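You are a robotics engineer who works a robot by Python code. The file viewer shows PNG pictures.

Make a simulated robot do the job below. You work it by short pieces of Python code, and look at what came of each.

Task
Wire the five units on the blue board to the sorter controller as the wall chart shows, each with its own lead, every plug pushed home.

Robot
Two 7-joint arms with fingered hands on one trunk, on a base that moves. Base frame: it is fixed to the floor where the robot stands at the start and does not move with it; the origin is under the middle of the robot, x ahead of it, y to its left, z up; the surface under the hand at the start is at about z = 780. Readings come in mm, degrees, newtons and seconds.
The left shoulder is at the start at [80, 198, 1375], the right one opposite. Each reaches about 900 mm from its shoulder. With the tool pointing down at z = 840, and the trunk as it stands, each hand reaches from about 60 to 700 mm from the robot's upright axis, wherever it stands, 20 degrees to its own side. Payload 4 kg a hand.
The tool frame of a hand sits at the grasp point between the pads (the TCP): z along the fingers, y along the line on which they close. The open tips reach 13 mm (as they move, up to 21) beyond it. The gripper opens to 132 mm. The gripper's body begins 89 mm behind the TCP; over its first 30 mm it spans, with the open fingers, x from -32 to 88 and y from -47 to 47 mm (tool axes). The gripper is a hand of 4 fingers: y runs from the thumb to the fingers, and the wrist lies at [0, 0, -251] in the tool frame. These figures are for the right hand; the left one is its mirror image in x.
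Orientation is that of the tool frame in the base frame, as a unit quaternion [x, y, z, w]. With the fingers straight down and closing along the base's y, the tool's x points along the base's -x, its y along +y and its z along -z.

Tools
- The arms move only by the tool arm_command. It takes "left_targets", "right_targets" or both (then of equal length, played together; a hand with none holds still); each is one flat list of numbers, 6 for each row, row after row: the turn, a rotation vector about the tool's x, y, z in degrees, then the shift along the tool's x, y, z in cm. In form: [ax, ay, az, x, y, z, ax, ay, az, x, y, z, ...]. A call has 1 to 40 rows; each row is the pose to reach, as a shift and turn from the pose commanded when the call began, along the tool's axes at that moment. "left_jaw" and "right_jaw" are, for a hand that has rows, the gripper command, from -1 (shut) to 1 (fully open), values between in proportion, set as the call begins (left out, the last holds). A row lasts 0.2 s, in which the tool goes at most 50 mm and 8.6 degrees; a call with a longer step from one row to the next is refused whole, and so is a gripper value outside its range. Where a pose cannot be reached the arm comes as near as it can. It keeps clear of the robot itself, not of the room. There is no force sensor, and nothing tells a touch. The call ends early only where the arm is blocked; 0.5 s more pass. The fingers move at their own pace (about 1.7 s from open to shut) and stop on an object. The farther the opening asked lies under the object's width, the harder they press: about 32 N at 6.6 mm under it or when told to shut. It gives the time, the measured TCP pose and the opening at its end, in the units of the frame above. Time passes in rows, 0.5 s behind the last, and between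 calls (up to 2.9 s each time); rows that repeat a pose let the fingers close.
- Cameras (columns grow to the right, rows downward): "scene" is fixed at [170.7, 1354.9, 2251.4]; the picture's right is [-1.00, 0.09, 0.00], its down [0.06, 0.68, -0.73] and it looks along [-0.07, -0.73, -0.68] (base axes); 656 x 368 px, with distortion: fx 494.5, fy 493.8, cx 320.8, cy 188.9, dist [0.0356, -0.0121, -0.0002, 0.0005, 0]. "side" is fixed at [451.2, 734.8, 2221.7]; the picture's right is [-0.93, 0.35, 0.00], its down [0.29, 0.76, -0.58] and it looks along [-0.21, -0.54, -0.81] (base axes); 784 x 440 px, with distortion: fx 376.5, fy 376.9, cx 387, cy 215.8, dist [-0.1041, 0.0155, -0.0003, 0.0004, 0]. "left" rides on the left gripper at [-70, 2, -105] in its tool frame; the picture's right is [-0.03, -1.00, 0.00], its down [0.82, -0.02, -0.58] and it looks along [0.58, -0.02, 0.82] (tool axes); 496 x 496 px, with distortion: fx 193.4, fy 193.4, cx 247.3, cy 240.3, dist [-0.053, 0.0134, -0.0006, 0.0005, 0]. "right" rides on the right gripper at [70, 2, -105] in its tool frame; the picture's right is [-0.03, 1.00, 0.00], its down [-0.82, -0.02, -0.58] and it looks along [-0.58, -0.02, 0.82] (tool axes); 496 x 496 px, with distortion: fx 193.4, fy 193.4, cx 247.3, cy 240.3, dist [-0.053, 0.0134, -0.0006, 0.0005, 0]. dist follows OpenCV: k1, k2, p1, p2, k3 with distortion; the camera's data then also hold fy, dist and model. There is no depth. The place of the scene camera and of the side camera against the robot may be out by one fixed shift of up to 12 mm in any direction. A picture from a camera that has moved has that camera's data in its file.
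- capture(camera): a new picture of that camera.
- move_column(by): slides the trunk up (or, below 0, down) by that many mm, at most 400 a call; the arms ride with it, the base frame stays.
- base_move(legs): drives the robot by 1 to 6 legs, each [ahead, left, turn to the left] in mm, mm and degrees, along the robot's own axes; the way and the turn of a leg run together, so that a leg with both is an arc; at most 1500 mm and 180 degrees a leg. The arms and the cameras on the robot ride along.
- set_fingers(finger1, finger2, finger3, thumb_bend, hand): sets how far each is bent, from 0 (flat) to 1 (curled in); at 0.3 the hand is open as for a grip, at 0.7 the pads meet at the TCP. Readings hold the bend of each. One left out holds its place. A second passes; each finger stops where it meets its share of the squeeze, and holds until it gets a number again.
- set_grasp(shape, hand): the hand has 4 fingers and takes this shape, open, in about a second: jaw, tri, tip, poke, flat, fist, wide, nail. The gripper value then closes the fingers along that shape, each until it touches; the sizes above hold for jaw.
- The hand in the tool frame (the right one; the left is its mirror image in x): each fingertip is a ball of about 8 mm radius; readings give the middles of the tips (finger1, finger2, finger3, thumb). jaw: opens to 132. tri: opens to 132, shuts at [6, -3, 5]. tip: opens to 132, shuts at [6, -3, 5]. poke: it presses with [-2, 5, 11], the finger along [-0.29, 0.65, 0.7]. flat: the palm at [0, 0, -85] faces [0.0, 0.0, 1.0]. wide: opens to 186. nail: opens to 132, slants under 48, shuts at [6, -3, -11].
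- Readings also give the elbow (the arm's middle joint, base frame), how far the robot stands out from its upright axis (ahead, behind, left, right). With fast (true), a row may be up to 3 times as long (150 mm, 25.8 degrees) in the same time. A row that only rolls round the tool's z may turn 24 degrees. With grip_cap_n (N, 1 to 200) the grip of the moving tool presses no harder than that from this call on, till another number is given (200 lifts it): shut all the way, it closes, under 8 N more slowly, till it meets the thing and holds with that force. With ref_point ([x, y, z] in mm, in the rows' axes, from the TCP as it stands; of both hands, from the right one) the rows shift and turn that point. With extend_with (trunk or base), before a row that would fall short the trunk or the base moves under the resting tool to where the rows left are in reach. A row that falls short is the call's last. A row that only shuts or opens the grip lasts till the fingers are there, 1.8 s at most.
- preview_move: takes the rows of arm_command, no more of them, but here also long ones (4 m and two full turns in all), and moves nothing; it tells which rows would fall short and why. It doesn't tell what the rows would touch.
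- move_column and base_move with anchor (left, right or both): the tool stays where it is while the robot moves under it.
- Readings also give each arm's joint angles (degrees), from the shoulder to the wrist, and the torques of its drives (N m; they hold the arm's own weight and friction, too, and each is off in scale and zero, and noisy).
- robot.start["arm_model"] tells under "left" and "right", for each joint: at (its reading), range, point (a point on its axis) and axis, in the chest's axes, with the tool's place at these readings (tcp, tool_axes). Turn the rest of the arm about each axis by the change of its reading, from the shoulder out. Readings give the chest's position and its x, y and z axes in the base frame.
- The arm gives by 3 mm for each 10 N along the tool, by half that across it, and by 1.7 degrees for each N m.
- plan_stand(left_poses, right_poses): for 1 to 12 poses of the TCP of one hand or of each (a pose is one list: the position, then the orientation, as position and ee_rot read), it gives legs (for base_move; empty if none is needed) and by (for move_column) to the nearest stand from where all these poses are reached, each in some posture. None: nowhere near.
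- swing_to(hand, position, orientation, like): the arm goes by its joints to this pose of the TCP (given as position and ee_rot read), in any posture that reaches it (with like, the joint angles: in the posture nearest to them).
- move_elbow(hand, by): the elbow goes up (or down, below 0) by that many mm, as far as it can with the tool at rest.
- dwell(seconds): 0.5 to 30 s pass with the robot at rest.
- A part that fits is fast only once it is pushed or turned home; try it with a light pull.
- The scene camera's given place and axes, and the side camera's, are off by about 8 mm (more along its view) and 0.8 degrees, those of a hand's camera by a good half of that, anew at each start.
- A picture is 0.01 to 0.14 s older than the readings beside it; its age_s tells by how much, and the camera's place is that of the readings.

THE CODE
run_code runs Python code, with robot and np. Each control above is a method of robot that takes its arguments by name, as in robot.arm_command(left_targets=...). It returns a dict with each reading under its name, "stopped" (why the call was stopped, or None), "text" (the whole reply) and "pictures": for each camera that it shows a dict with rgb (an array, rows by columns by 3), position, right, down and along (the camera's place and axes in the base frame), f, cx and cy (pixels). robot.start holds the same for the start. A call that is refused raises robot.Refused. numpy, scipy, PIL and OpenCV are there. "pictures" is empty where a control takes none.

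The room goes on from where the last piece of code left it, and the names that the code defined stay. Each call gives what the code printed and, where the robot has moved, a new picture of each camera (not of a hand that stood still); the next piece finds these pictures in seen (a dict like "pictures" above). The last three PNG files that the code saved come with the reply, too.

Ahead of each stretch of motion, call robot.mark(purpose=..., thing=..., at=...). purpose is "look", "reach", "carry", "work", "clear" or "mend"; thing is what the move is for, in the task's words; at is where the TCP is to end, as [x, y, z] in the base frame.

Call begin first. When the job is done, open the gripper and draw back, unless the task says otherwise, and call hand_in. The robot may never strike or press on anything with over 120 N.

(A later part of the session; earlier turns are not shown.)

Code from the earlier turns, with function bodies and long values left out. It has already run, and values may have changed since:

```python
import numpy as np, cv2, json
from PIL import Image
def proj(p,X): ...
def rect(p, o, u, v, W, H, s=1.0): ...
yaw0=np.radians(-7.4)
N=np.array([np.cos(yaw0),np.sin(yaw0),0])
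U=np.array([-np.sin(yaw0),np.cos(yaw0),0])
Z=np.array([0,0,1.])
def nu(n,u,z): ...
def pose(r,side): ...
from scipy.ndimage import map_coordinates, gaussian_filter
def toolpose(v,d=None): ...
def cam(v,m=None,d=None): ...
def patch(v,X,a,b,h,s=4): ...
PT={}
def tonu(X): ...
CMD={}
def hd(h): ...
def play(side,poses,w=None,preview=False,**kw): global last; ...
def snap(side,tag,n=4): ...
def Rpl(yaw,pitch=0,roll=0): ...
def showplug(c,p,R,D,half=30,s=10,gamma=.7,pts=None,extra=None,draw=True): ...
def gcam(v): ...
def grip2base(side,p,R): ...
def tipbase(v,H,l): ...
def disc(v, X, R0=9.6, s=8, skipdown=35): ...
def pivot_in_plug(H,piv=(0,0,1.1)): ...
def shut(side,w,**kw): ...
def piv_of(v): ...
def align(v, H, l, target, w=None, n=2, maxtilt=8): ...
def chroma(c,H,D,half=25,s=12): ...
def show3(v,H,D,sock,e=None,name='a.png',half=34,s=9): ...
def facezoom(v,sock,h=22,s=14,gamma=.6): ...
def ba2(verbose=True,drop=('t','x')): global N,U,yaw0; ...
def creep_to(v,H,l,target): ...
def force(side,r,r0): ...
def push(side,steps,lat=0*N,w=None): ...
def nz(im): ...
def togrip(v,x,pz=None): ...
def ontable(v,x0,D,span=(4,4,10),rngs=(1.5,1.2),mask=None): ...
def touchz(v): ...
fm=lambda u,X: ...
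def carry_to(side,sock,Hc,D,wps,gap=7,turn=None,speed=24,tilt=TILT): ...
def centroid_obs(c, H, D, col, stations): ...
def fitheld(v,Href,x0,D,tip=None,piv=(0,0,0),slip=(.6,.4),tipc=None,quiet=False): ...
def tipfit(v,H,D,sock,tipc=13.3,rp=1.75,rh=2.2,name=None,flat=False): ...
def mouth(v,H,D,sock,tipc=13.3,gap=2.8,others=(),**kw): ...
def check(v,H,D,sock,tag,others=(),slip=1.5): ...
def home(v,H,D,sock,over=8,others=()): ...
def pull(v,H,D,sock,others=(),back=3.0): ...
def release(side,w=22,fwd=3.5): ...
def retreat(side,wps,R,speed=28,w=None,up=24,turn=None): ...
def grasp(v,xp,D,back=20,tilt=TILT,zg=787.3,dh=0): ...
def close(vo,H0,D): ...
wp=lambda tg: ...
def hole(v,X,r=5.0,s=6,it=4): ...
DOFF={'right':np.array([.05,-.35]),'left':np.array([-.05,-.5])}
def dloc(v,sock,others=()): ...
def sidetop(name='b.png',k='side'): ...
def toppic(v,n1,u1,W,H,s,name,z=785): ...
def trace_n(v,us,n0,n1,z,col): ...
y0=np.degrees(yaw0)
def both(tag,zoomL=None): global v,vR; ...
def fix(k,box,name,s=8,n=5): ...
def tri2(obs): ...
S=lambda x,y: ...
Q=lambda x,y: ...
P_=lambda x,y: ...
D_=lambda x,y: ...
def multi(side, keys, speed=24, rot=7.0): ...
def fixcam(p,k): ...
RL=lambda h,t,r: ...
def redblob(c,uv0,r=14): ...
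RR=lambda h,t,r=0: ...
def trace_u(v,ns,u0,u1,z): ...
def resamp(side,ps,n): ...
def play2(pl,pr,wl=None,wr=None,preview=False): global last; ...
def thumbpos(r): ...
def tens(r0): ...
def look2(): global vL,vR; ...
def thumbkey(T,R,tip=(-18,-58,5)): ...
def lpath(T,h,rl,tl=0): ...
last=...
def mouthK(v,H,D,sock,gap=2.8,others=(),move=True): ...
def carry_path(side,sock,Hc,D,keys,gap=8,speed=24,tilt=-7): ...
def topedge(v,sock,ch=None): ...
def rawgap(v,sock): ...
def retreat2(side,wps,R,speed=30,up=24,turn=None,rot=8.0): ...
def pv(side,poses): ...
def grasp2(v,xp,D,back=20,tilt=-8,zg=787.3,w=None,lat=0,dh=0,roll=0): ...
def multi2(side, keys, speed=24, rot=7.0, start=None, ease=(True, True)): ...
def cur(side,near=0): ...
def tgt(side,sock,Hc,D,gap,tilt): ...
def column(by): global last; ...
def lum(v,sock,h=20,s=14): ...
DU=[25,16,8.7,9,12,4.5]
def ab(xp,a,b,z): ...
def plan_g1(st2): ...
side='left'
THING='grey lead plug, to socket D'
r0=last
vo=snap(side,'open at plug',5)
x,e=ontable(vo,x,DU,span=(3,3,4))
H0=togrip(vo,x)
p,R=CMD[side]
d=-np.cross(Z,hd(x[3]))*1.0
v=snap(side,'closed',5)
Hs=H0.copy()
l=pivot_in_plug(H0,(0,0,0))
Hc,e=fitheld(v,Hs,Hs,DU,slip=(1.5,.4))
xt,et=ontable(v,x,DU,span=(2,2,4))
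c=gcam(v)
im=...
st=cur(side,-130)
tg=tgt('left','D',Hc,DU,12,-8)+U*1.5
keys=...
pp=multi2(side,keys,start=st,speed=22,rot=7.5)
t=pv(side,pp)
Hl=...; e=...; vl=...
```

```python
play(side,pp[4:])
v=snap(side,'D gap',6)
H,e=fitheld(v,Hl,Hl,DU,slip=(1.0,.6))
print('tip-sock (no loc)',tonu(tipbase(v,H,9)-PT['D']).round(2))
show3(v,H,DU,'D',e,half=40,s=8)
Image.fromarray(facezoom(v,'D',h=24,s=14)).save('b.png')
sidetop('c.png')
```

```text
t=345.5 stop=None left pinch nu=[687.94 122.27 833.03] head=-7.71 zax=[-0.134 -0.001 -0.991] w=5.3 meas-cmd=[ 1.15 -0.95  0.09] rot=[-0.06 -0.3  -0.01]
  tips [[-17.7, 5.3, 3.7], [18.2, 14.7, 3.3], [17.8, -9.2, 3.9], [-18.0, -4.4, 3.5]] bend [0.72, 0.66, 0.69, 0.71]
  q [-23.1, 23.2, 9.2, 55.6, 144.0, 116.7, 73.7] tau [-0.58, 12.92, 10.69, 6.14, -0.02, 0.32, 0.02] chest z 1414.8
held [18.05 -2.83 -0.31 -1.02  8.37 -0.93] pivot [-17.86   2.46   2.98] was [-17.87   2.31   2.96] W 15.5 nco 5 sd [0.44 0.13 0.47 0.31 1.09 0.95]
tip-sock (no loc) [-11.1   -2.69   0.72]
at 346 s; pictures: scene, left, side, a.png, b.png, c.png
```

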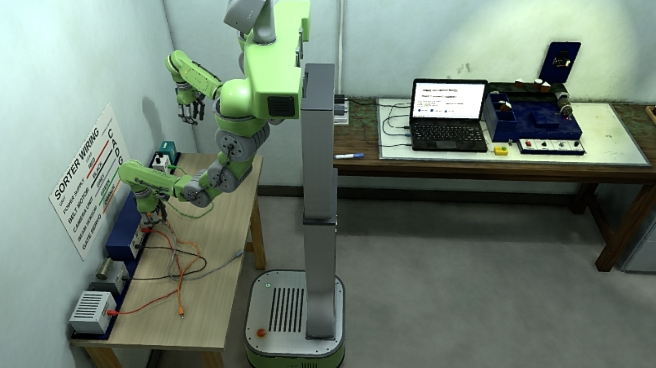

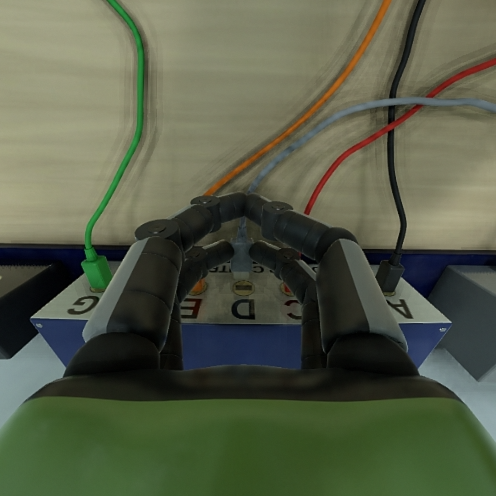

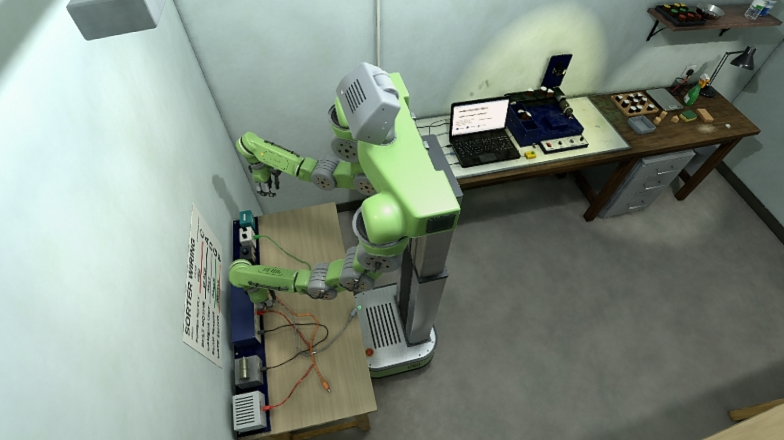

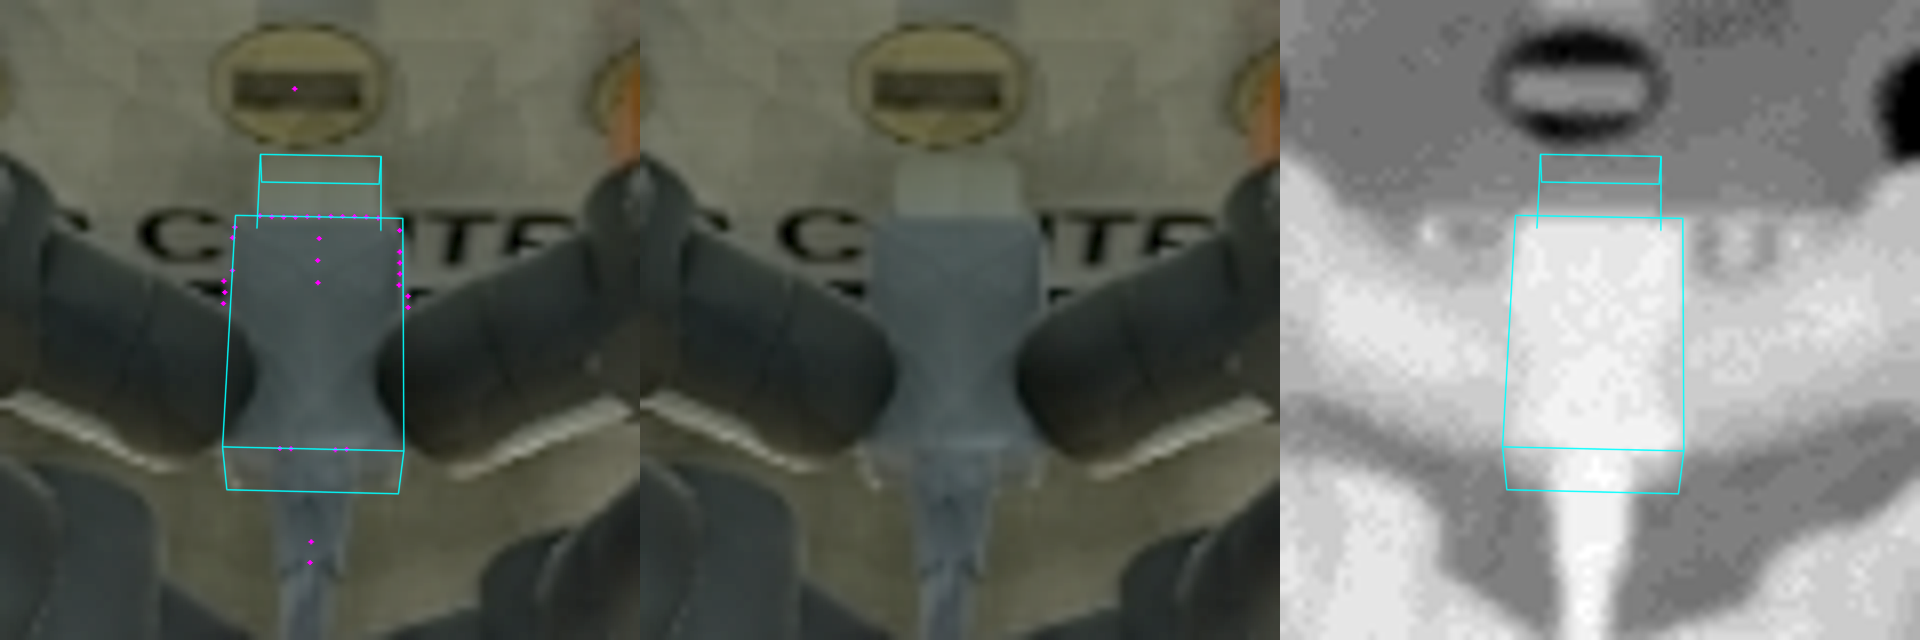

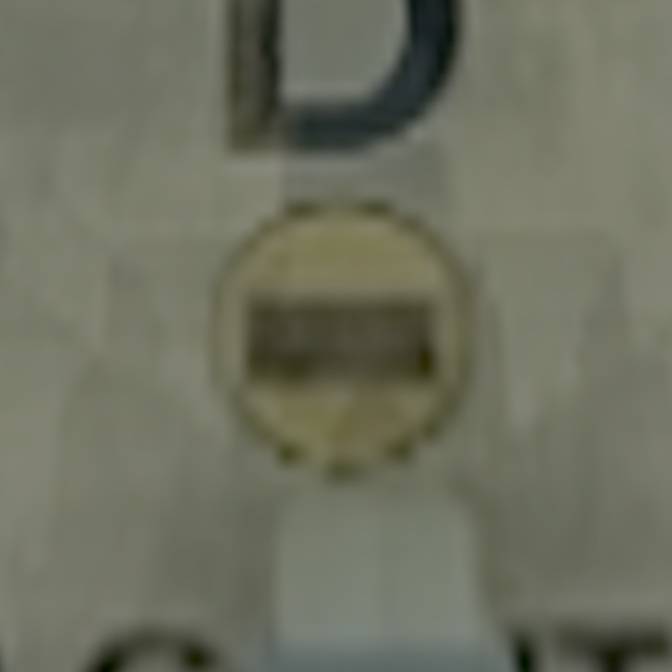

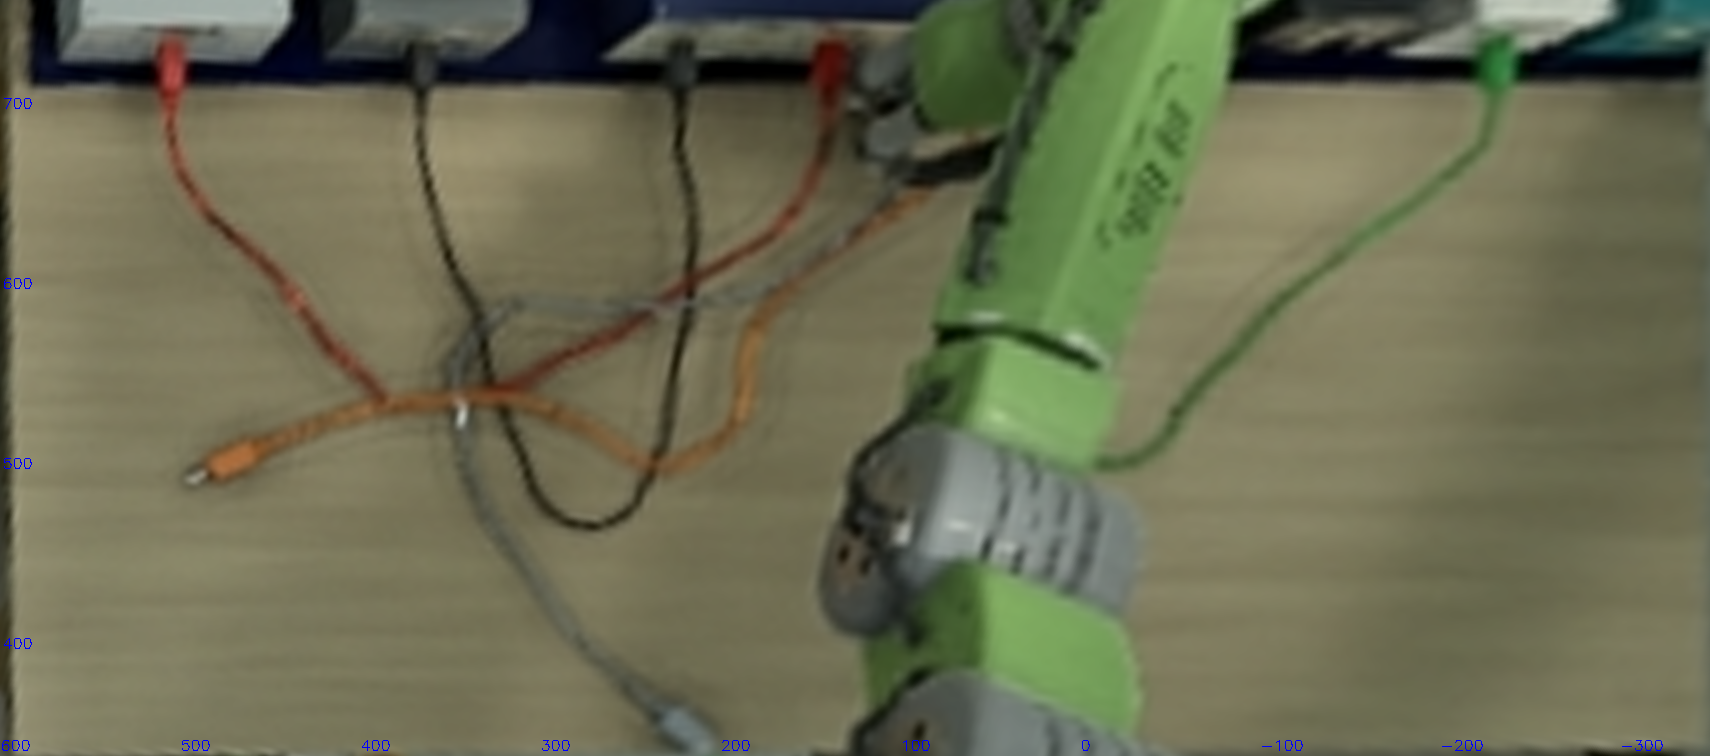

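```python
fix('side',(335,290,385,335),'a.png',s=16,n=6);fix('scene',(215,235,265,280),'b.png',s=16,n=6)
print((hole(v,PT['D'],r=8)-proj(cam(v),PT['D'])).round(2),(disc(v,PT['D'])[0]+DOFF['left']-proj(cam(v),PT['D'])).round(2),disc(v,PT['D'])[1:])
dloc(v,'D');print('tip-sock',tonu(tipbase(v,H,9)-PT['D']).round(2))
pg,Rg=grip2base(side,*toolpose(v));Rp=Rg@Rpl(*H[3:]);print('axis',tonu(Rp[:,0]),'lateral',tonu(Rp[:,1]))
```

```text
[-0.36 -0.48] [-0.59 -0.37] (np.float64(9.685664710131478), 36)
loc [0.19 0.43 0.16] {'D': [0.08, 0.05]}
disc r 9.69 n 36
tip-sock [-10.91  -2.26   0.88]
axis [ 0.99977462 -0.01799426  0.01126547] lateral [ 0.01820769  0.99965103 -0.01913866]
at 346 s; pictures: a.png, b.png
```

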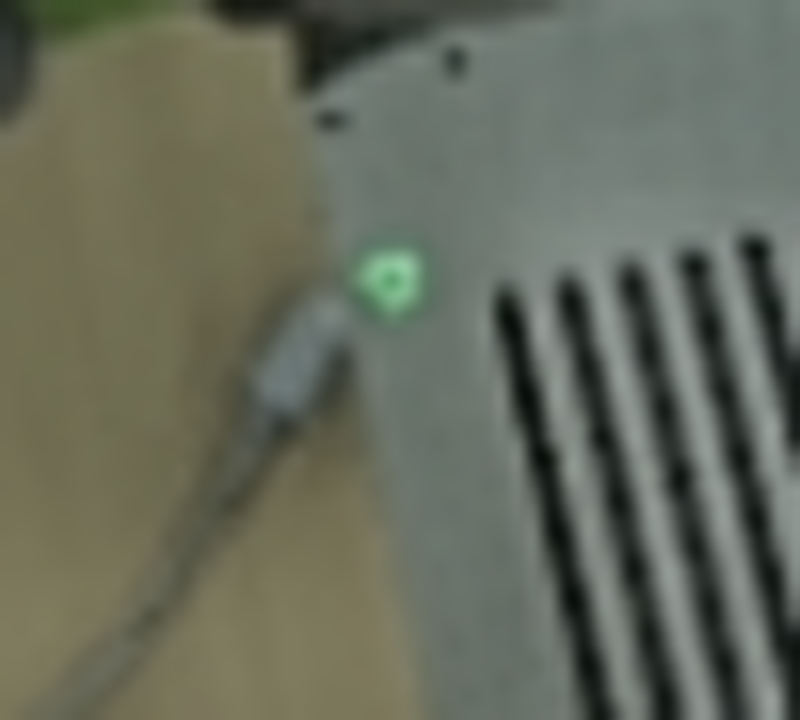

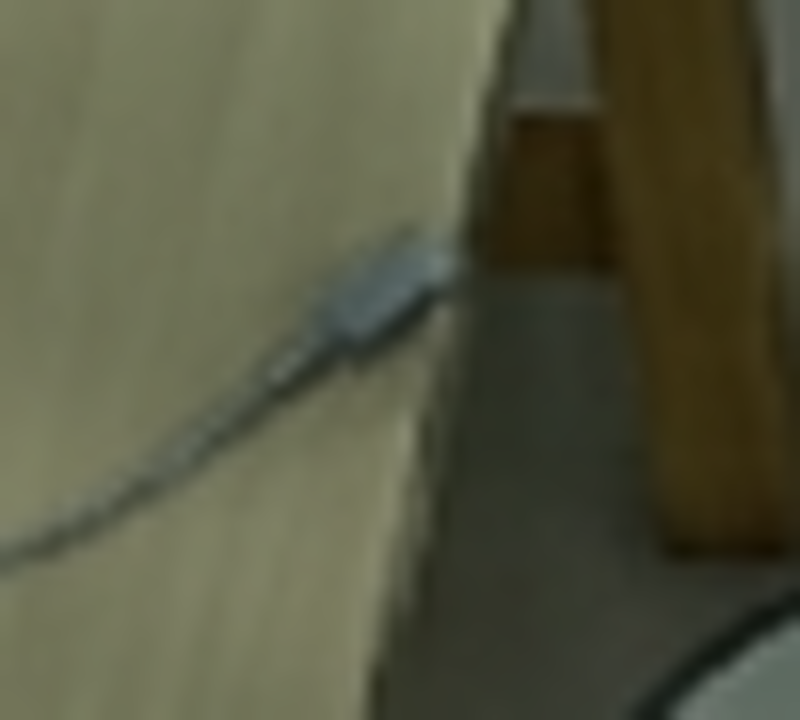

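```python
def pin_lat(v,H,D,sock):
    # sideways middle of the USB pin, from its two side edges
    c=gcam(v);R=Rpl(*H[3:]);im=c['rgb'].astype(float);ys=np.arange(-9,9.01,.1);pr=0
    for x_ in (3.5,4.5,5.5,6.5):
        uv=proj(c,H[:3]+np.c_[np.full(len(ys),x_),ys,np.full(len(ys),D[5]/2)]@R.T)
        pr=pr+np.stack([map_coordinates(im[...,k],[uv[:,1],uv[:,0]],order=1) for k in range(3)],1)/4
    g=np.linalg.norm(np.gradient(gaussian_filter(pr,(4,0),mode='nearest'),axis=0),axis=1)
    a=ys[(ys<-4)&(ys>-8)][g[(ys<-4)&(ys>-8)].argmax()];b=ys[(ys>4)&(ys<8)][g[(ys>4)&(ys<8)].argmax()];return round((a+b)/2,2),round(b-a,2)
print(pin_lat(v,H,DU,'D'),pin_lat(vl,Hl,DU,'D'))
Hm=(H+Hl)/2;Hm[1]=H[1]+.1;Hm[5]=0
align(v,Hm,9,PT['D']-N*2.5,n=2,maxtilt=8.5)
v=snap(side,'D mouth',6);dloc(v,'D')
H1,e=fitheld(v,Hm,Hm,DU,slip=(.3,.2))
print('tip-sock rigid',tonu(tipbase(v,Hm,9)-PT['D']).round(2),'body',tonu(tipbase(v,H1,9)-PT['D']).round(2),'seen-cmd',tonu(toolpose(v)[0]-CMD[side][0]).round(2),pin_lat(v,H1,DU,'D'))
show3(v,H1,DU,'D',e)
Image.fromarray(facezoom(v,'D',h=20,s=16)).save('b.png')
```

```text
(np.float64(0.25), np.float64(12.1)) (np.float64(-0.1), np.float64(12.0))
plug yaw -0.8 pitch 0.5 -> tilt by -0.5
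t=346.6 stop=None left pinch nu=[695.32 123.11 831.79] head=-6.91 zax=[-0.1478 -0.003  -0.989 ] w=5.3 meas-cmd=[-0.62 -1.08 -0.21] rot=[-0.03  0.24 -0.03]
  tips [[-17.7, 5.3, 3.7], [18.2, 14.7, 3.3], [17.8, -9.2, 3.9], [-18.0, -4.4, 3.5]] bend [0.72, 0.66, 0.69, 0.71]
  q [-22.5, 25.9, 7.9, 52.7, 144.8, 115.5, 74.5] tau [-0.68, 13.81, 10.98, 6.03, -0.11, 0.36, -0.01] chest z 1414.8
loc [0.53 0.52 0.37] {'D': [0.09, 0.12]}
disc r 9.74 n 34
held [18.06 -2.57 -0.26 -0.71  8.49 -0.43] pivot [-17.86   2.33   2.94] was [-17.87   2.47   2.94] W 15.9 nco 5 sd [0.19 0.13 0.28 0.31 0.93 0.96]
tip-sock rigid [-2.64 -0.25  0.01] body [-2.63 -0.07  0.13] seen-cmd [-0.12 -0.18  0.09] (np.float64(-0.05), np.float64(12.1))
at 347 s; pictures: scene, left, side, a.png, b.png
```

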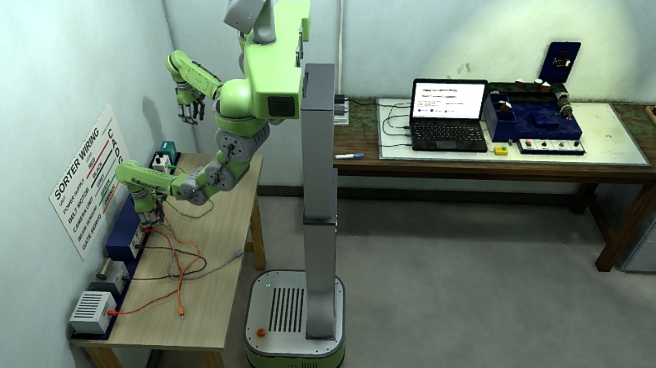

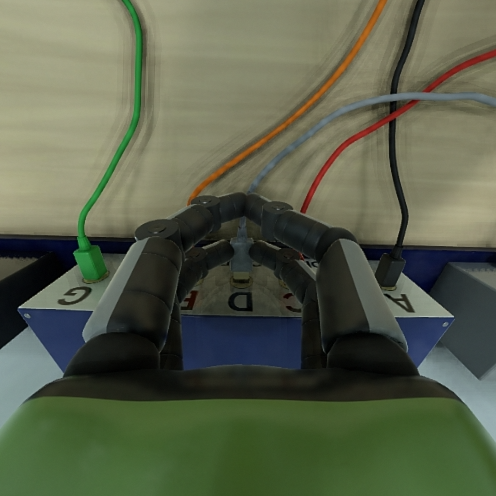

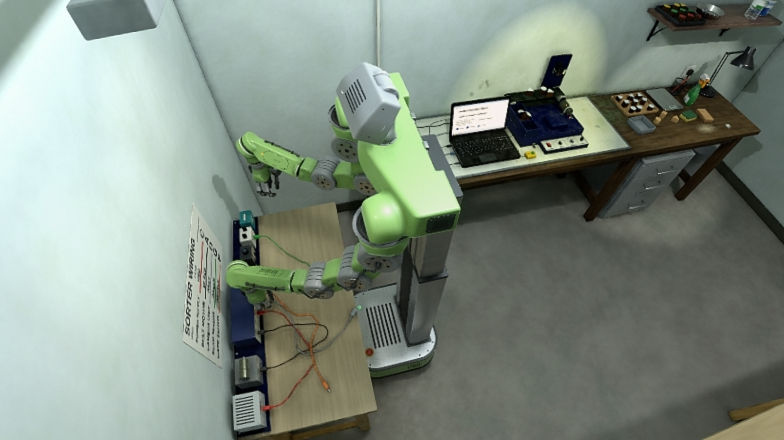

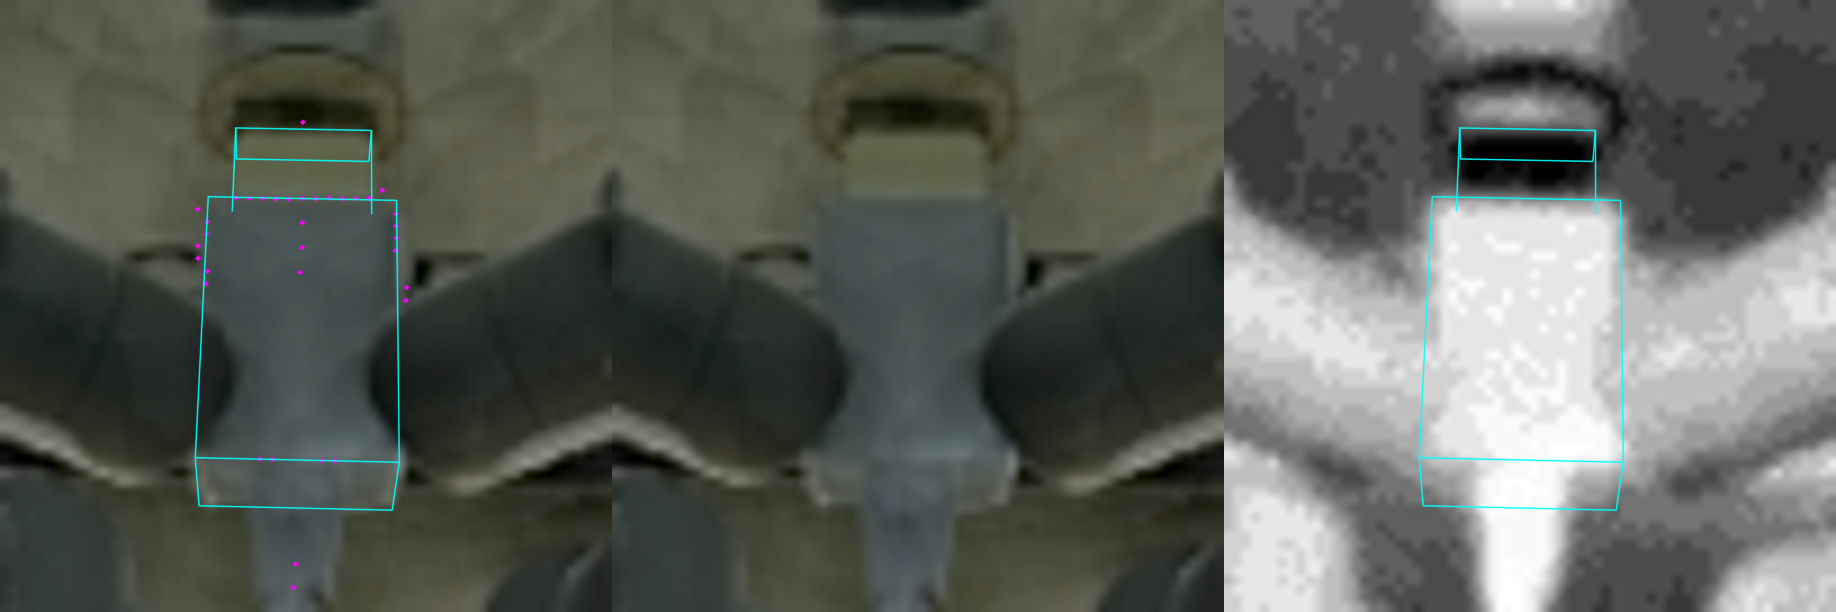

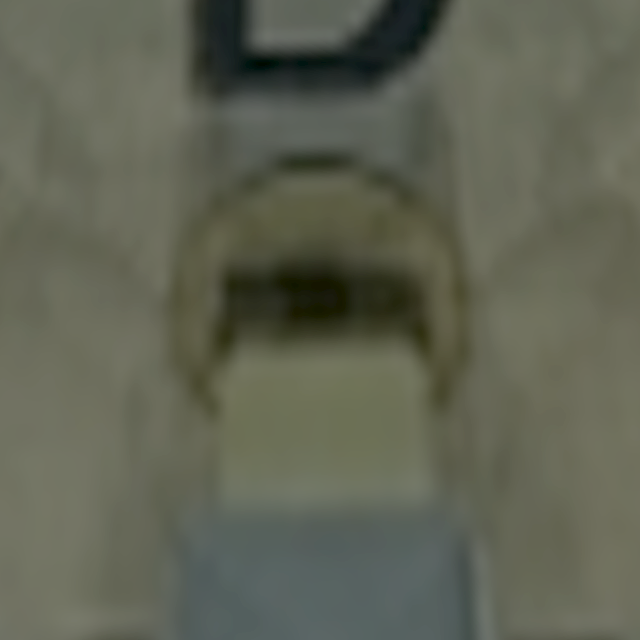

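```python
robot.mark(purpose='work',thing='push grey plug into socket D',at=(CMD[side][0]+N*12).tolist())
R0_=last
push(side,(1.5,4.2,7.0),lat=U*0.2+Z*0.3)
v=snap(side,'in',5)
H2,e=fitheld(v,H1,H1,DU,slip=(1.5,.5))
print('face-sock',tonu(tipbase(v,H2,0)-PT['D']).round(2),'rigid',tonu(tipbase(v,H1,0)-PT['D']).round(2),'F',force(side,last,R0_))
show3(v,H2,DU,'D',e)
Image.fromarray(facezoom(v,'D',h=20,s=16)).save('b.png')
```

```text
t=348.0 stop=None left pinch nu=[699.8  124.93 832.86] head=-6.91 zax=[-0.1498 -0.0031 -0.9887] w=5.3 meas-cmd=[-3.12  0.54  0.59] rot=[-0.04  0.36 -0.03]
  tips [[-17.7, 5.3, 3.7], [17.8, 16.3, 3.8], [17.8, -9.2, 3.9], [-18.0, -4.4, 3.5]] bend [0.72, 0.66, 0.7, 0.71]
  q [-22.1, 27.3, 7.3, 51.4, 145.2, 114.9, 74.3] tau [1.43, 16.11, 12.58, 6.89, -0.93, -0.87, 0.06] chest z 1413.9
held [17.98 -2.65 -0.43 -0.54  8.06 -0.24] pivot [-17.76   2.47   2.96] was [-17.86   2.33   2.94] W 15.8 nco 5 sd [0.38 0.11 0.43 0.29 0.96 0.96]
face-sock [-7.49  0.65  0.67] rigid [-7.38  0.73  0.83] F [ 5.3  1.6 -0.9]
at 348 s; pictures: scene, left, side, a.png, b.png
```

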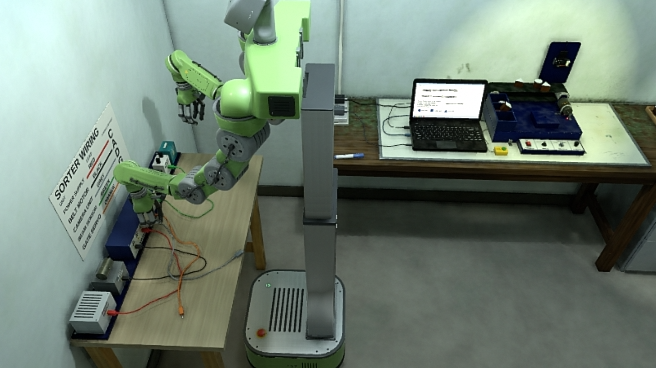

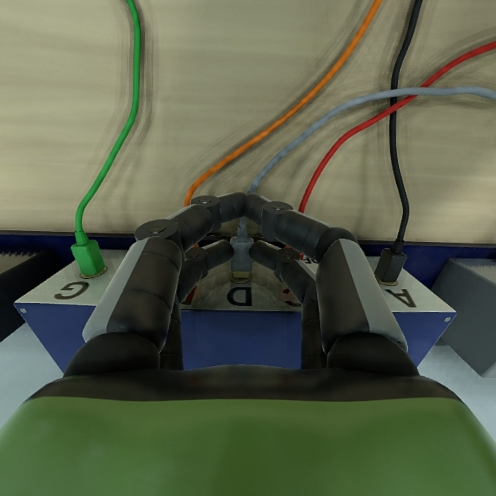

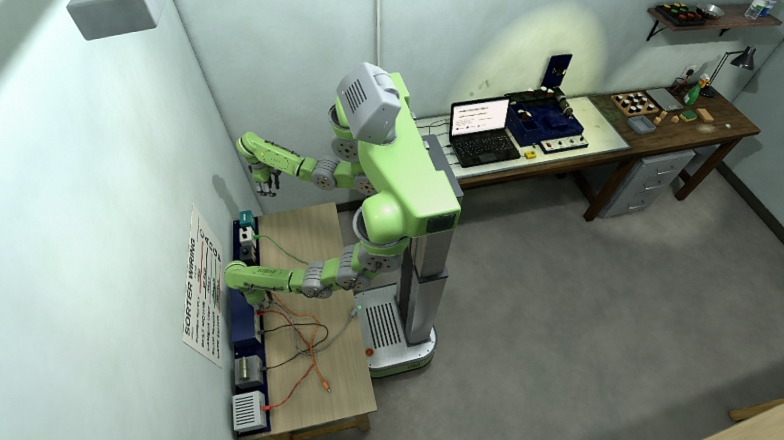

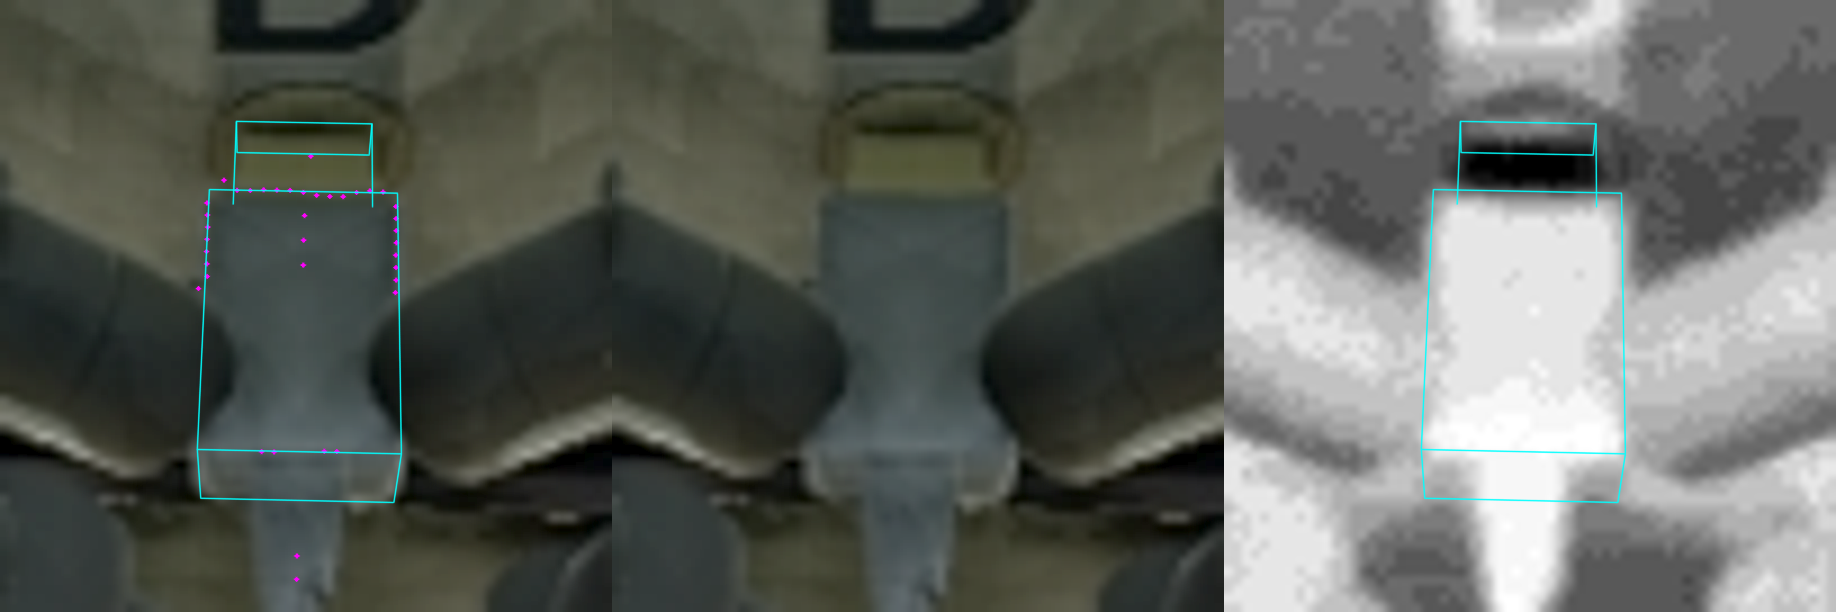

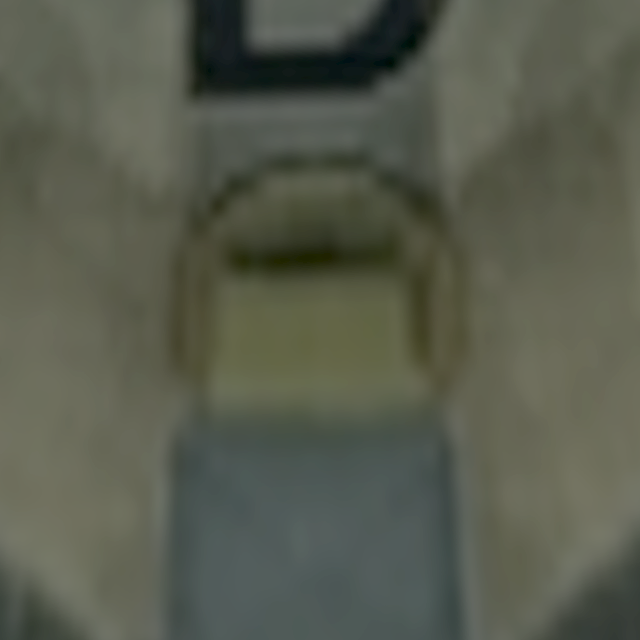

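```python
push(side,(1.5,4.5),lat=-U*0.8-Z*0.7)
v=snap(side,'in2',5)
H2,e=fitheld(v,H1,H1,DU,slip=(1.5,.5))
print('face-sock',tonu(tipbase(v,H2,0)-PT['D']).round(2),'rigid',tonu(tipbase(v,H1,0)-PT['D']).round(2),'F',force(side,last,R0_))
show3(v,H2,DU,'D',e)
Image.fromarray(facezoom(v,'D',h=20,s=16)).save('b.png')
```

```text
t=348.7 stop=None left pinch nu=[703.71 123.64 830.96] head=-6.91 zax=[-0.1498 -0.0031 -0.9887] w=5.3 meas-cmd=[-3.71  0.05 -0.61] rot=[-0.04  0.36 -0.03]
  tips [[-17.7, 5.3, 3.7], [17.4, 14.9, 3.9], [17.8, -9.2, 3.9], [-18.0, -4.4, 3.5]] bend [0.72, 0.66, 0.69, 0.71]
  q [-22.0, 28.9, 6.4, 49.7, 145.9, 113.7, 74.9] tau [1.64, 18.66, 13.68, 7.89, -0.97, -2.0, 0.08] chest z 1413.4
held [17.6  -2.63  0.31 -0.69 10.69 -0.46] pivot [-17.38   2.4    2.98] was [-17.86   2.33   2.94] W 15.7 nco 5 sd [0.37 0.11 0.4  0.29 0.98 0.95]
face-sock [-4.36 -0.44 -0.71] rigid [-3.99 -0.37 -1.34] F [10.9 -0.5 -3.9]
at 349 s; pictures: scene, side, a.png, b.png
```

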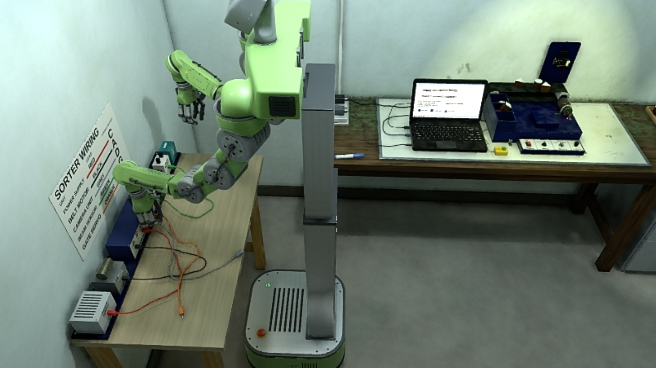

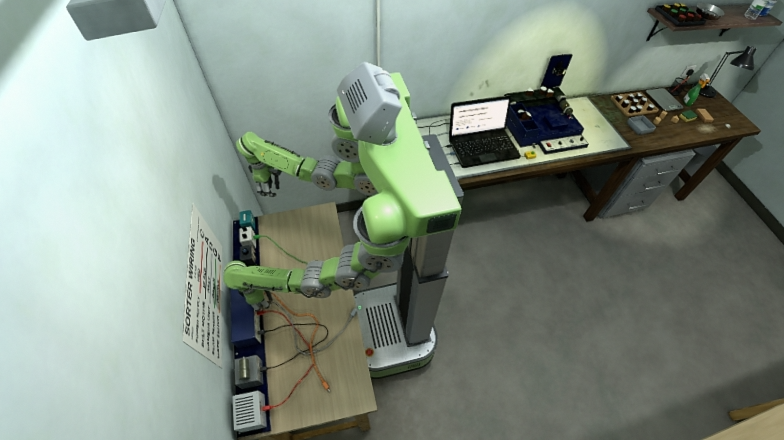

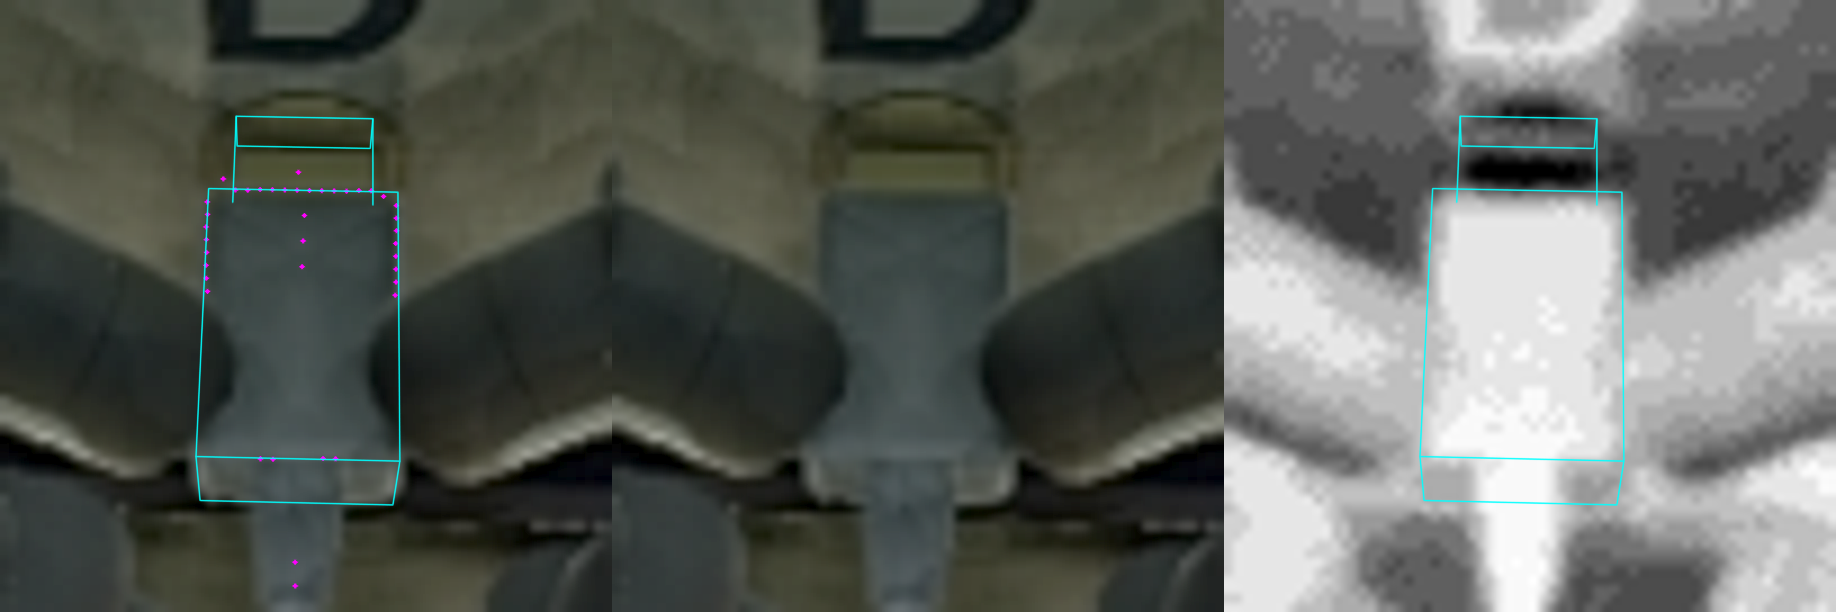

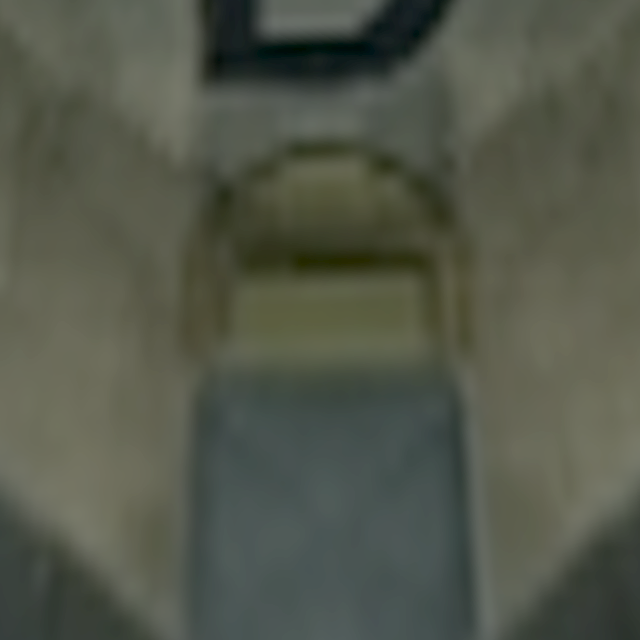

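```python
push(side,(2.5,5,7.5,9.8),lat=Z*0.7)
v=snap(side,'home',5)
H3,e=fitheld(v,H2,H2,DU,slip=(1.5,.5))
print('face-sock',tonu(tipbase(v,H3,0)-PT['D']).round(2),'rigid',tonu(tipbase(v,H2,0)-PT['D']).round(2),'F',force(side,last,R0_))
show3(v,H3,DU,'D',e)
Image.fromarray(facezoom(v,'D',h=20,s=16)).save('b.png')
```

```text
t=349.6 stop=None left pinch nu=[708.98 124.   832.59] head=-6.78 zax=[-0.1539 -0.0016 -0.9881] w=5.2 meas-cmd=[-8.21  0.36  0.39] rot=[0.07 0.59 0.07]
  tips [[-17.7, 5.3, 3.7], [18.1, 15.1, 3.0], [18.2, -11.2, 3.7], [-18.0, -4.4, 3.5]] bend [0.72, 0.67, 0.69, 0.71]
  q [-21.7, 31.4, 5.2, 47.1, 146.7, 112.3, 75.3] tau [2.87, 21.15, 15.89, 9.65, -1.46, -3.38, 0.07] chest z 1413.7
held [17.15 -2.38 -1.64 -0.39  4.68 -0.21] pivot [-16.98   2.25   3.04] was [-17.38   2.4    2.98] W 16.2 nco 5 sd [0.36 0.11 0.71 0.29 1.99 0.93]
face-sock [ 0.54 -0.31 -0.88] rigid [ 1.29 -0.55  0.97] F [17.2 -0.8 -5.2]
at 350 s; pictures: scene, left, side, a.png, b.png
```

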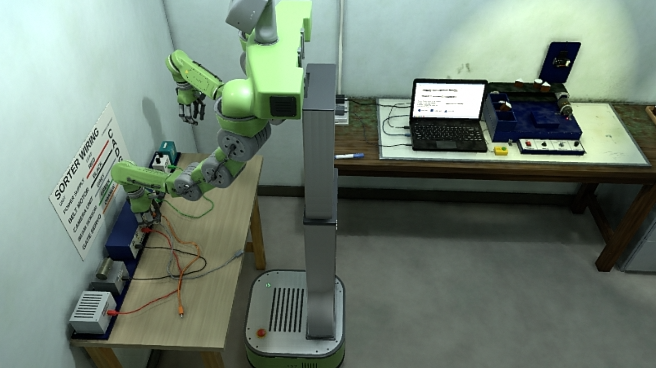

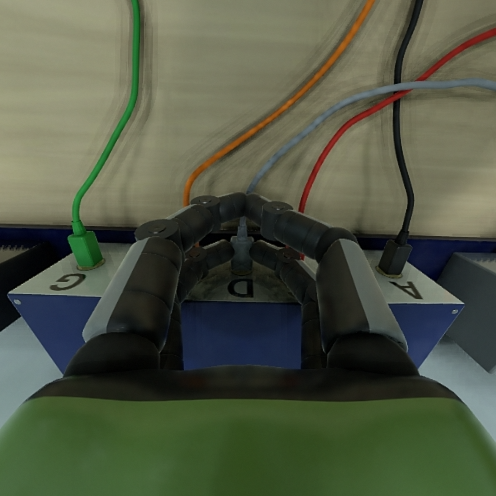

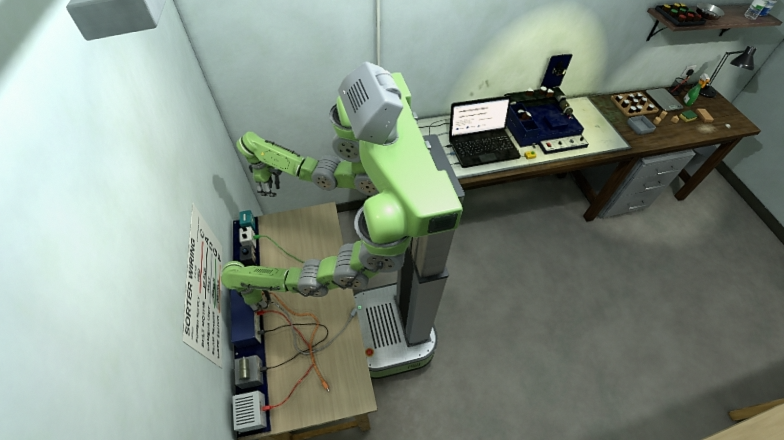

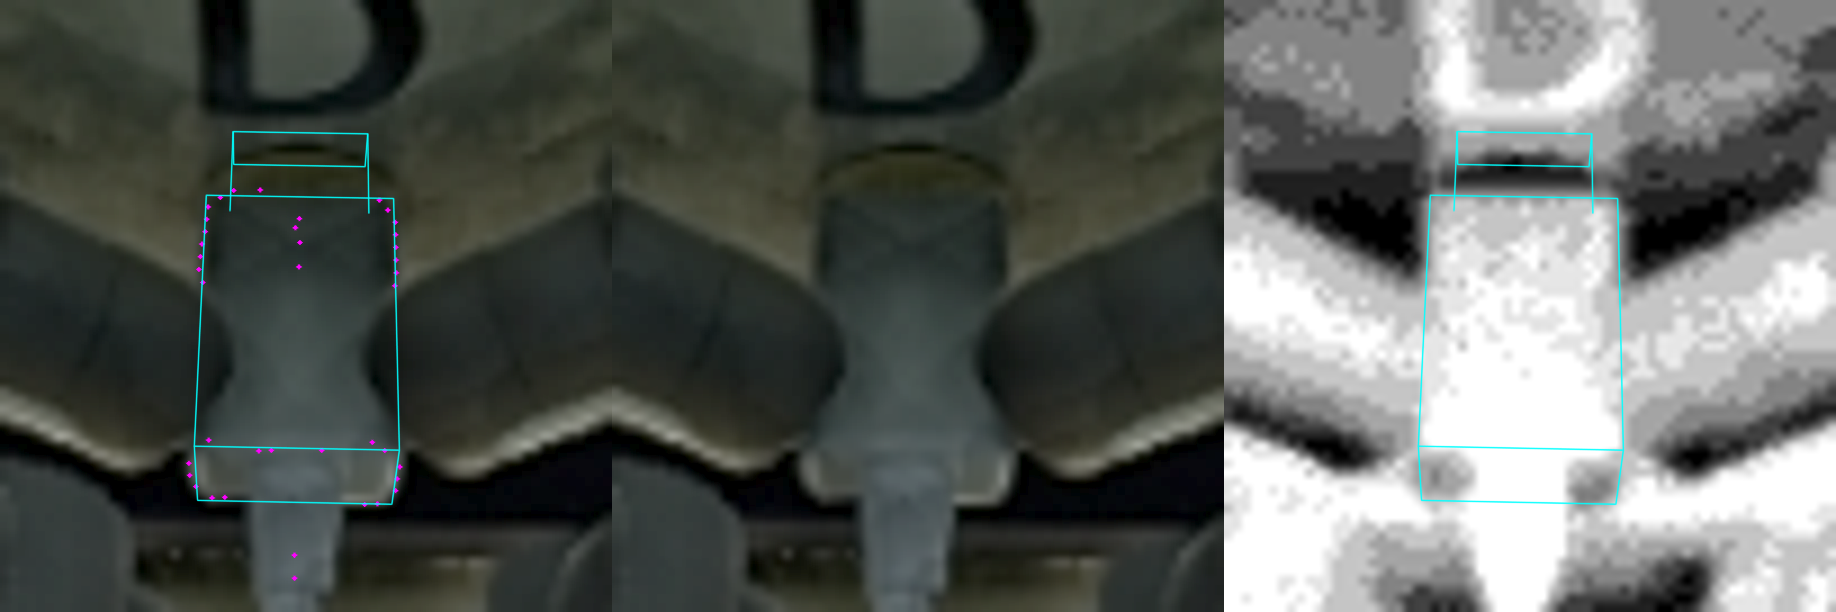

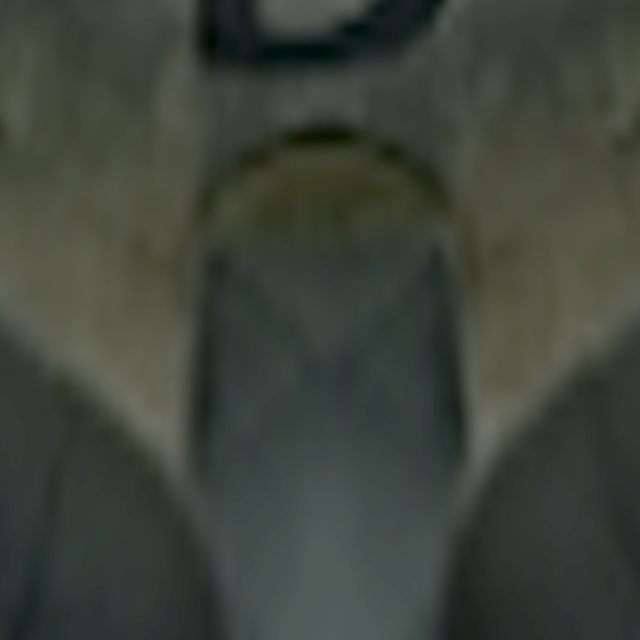

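```python
vh=v
push(side,(1.6,))
vh2=snap(side,'home2',5);print('F',force(side,last,R0_))
df=(CMD[side][0]-pose(last,side)[0])@N;print(df)
push(side,(-df*.6,-df-3.0))
v=snap(side,'pull',5);print('F',force(side,last,R0_))
def prof(v,sock):
    s=10;A=patch(v,PT[sock],-U,-Z,16,s).astype(float)[:,int(13*s):int(19*s)].mean(1);z=16-np.arange(len(A))/s
    y=A@[.3,.59,.11];yl=A[:,:2].mean(1)-A[:,2];m=(z>7)&(z<13);zt=z[m][gaussian_filter(y,2)[m].argmin()]
    g=-np.gradient(gaussian_filter(yl,4));m=(z<zt-3)&(z>-6);return round(zt,1),round(zt-z[m][g[m].argmax()],1)
print([prof(w,'D') for w in (vh,vh2,v)])
Image.fromarray(np.hstack([facezoom(w,'D',h=20,s=14,gamma=.5) for w in (vh,vh2,v)])).save('b.png')
sidetop('c.png');fix('scene',(140,215,260,330),'a.png',s=9,n=6)
```

```text
t=350.2 stop=None left pinch nu=[709.37 123.92 832.56] head=-6.90 zax=[-0.1559 -0.0016 -0.9878] w=5.2 meas-cmd=[-9.4   0.32  0.39] rot=[ 0.05  0.71 -0.04]
  tips [[-17.7, 5.3, 3.7], [18.1, 15.1, 3.0], [18.2, -11.2, 3.7], [-18.0, -4.4, 3.5]] bend [0.72, 0.67, 0.69, 0.71]
  q [-21.6, 31.9, 4.9, 46.6, 146.9, 112.0, 75.3] tau [3.82, 22.9, 17.04, 10.38, -1.85, -4.39, 0.04] chest z 1412.7
F [21.8 -0.9 -7.1]
9.397539529037259
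t=351.0 stop=None left pinch nu=[707.91 123.52 831.96] head=-6.89 zax=[-0.1439 -0.0007 -0.9896] w=5.2 meas-cmd=[ 1.44 -0.09 -0.41] rot=[ 0.1   0.02 -0.04]
  tips [[-17.7, 5.3, 3.7], [18.1, 15.1, 3.0], [18.2, -11.2, 3.7], [-18.0, -4.4, 3.5]] bend [0.72, 0.66, 0.69, 0.71]
  q [-22.0, 28.7, 6.7, 50.0, 145.7, 113.8, 74.8] tau [-0.78, 15.1, 11.6, 6.44, -0.25, -0.26, -0.01] chest z 1412.9
F [ 3.  -0.9 -1.6]
[(np.float64(11.4), np.float64(6.1)), (np.float64(10.1), np.float64(6.6)), (np.float64(9.8), np.float64(5.2))]
at 351 s; pictures: scene, right, side, b.png, c.png, a.png
```

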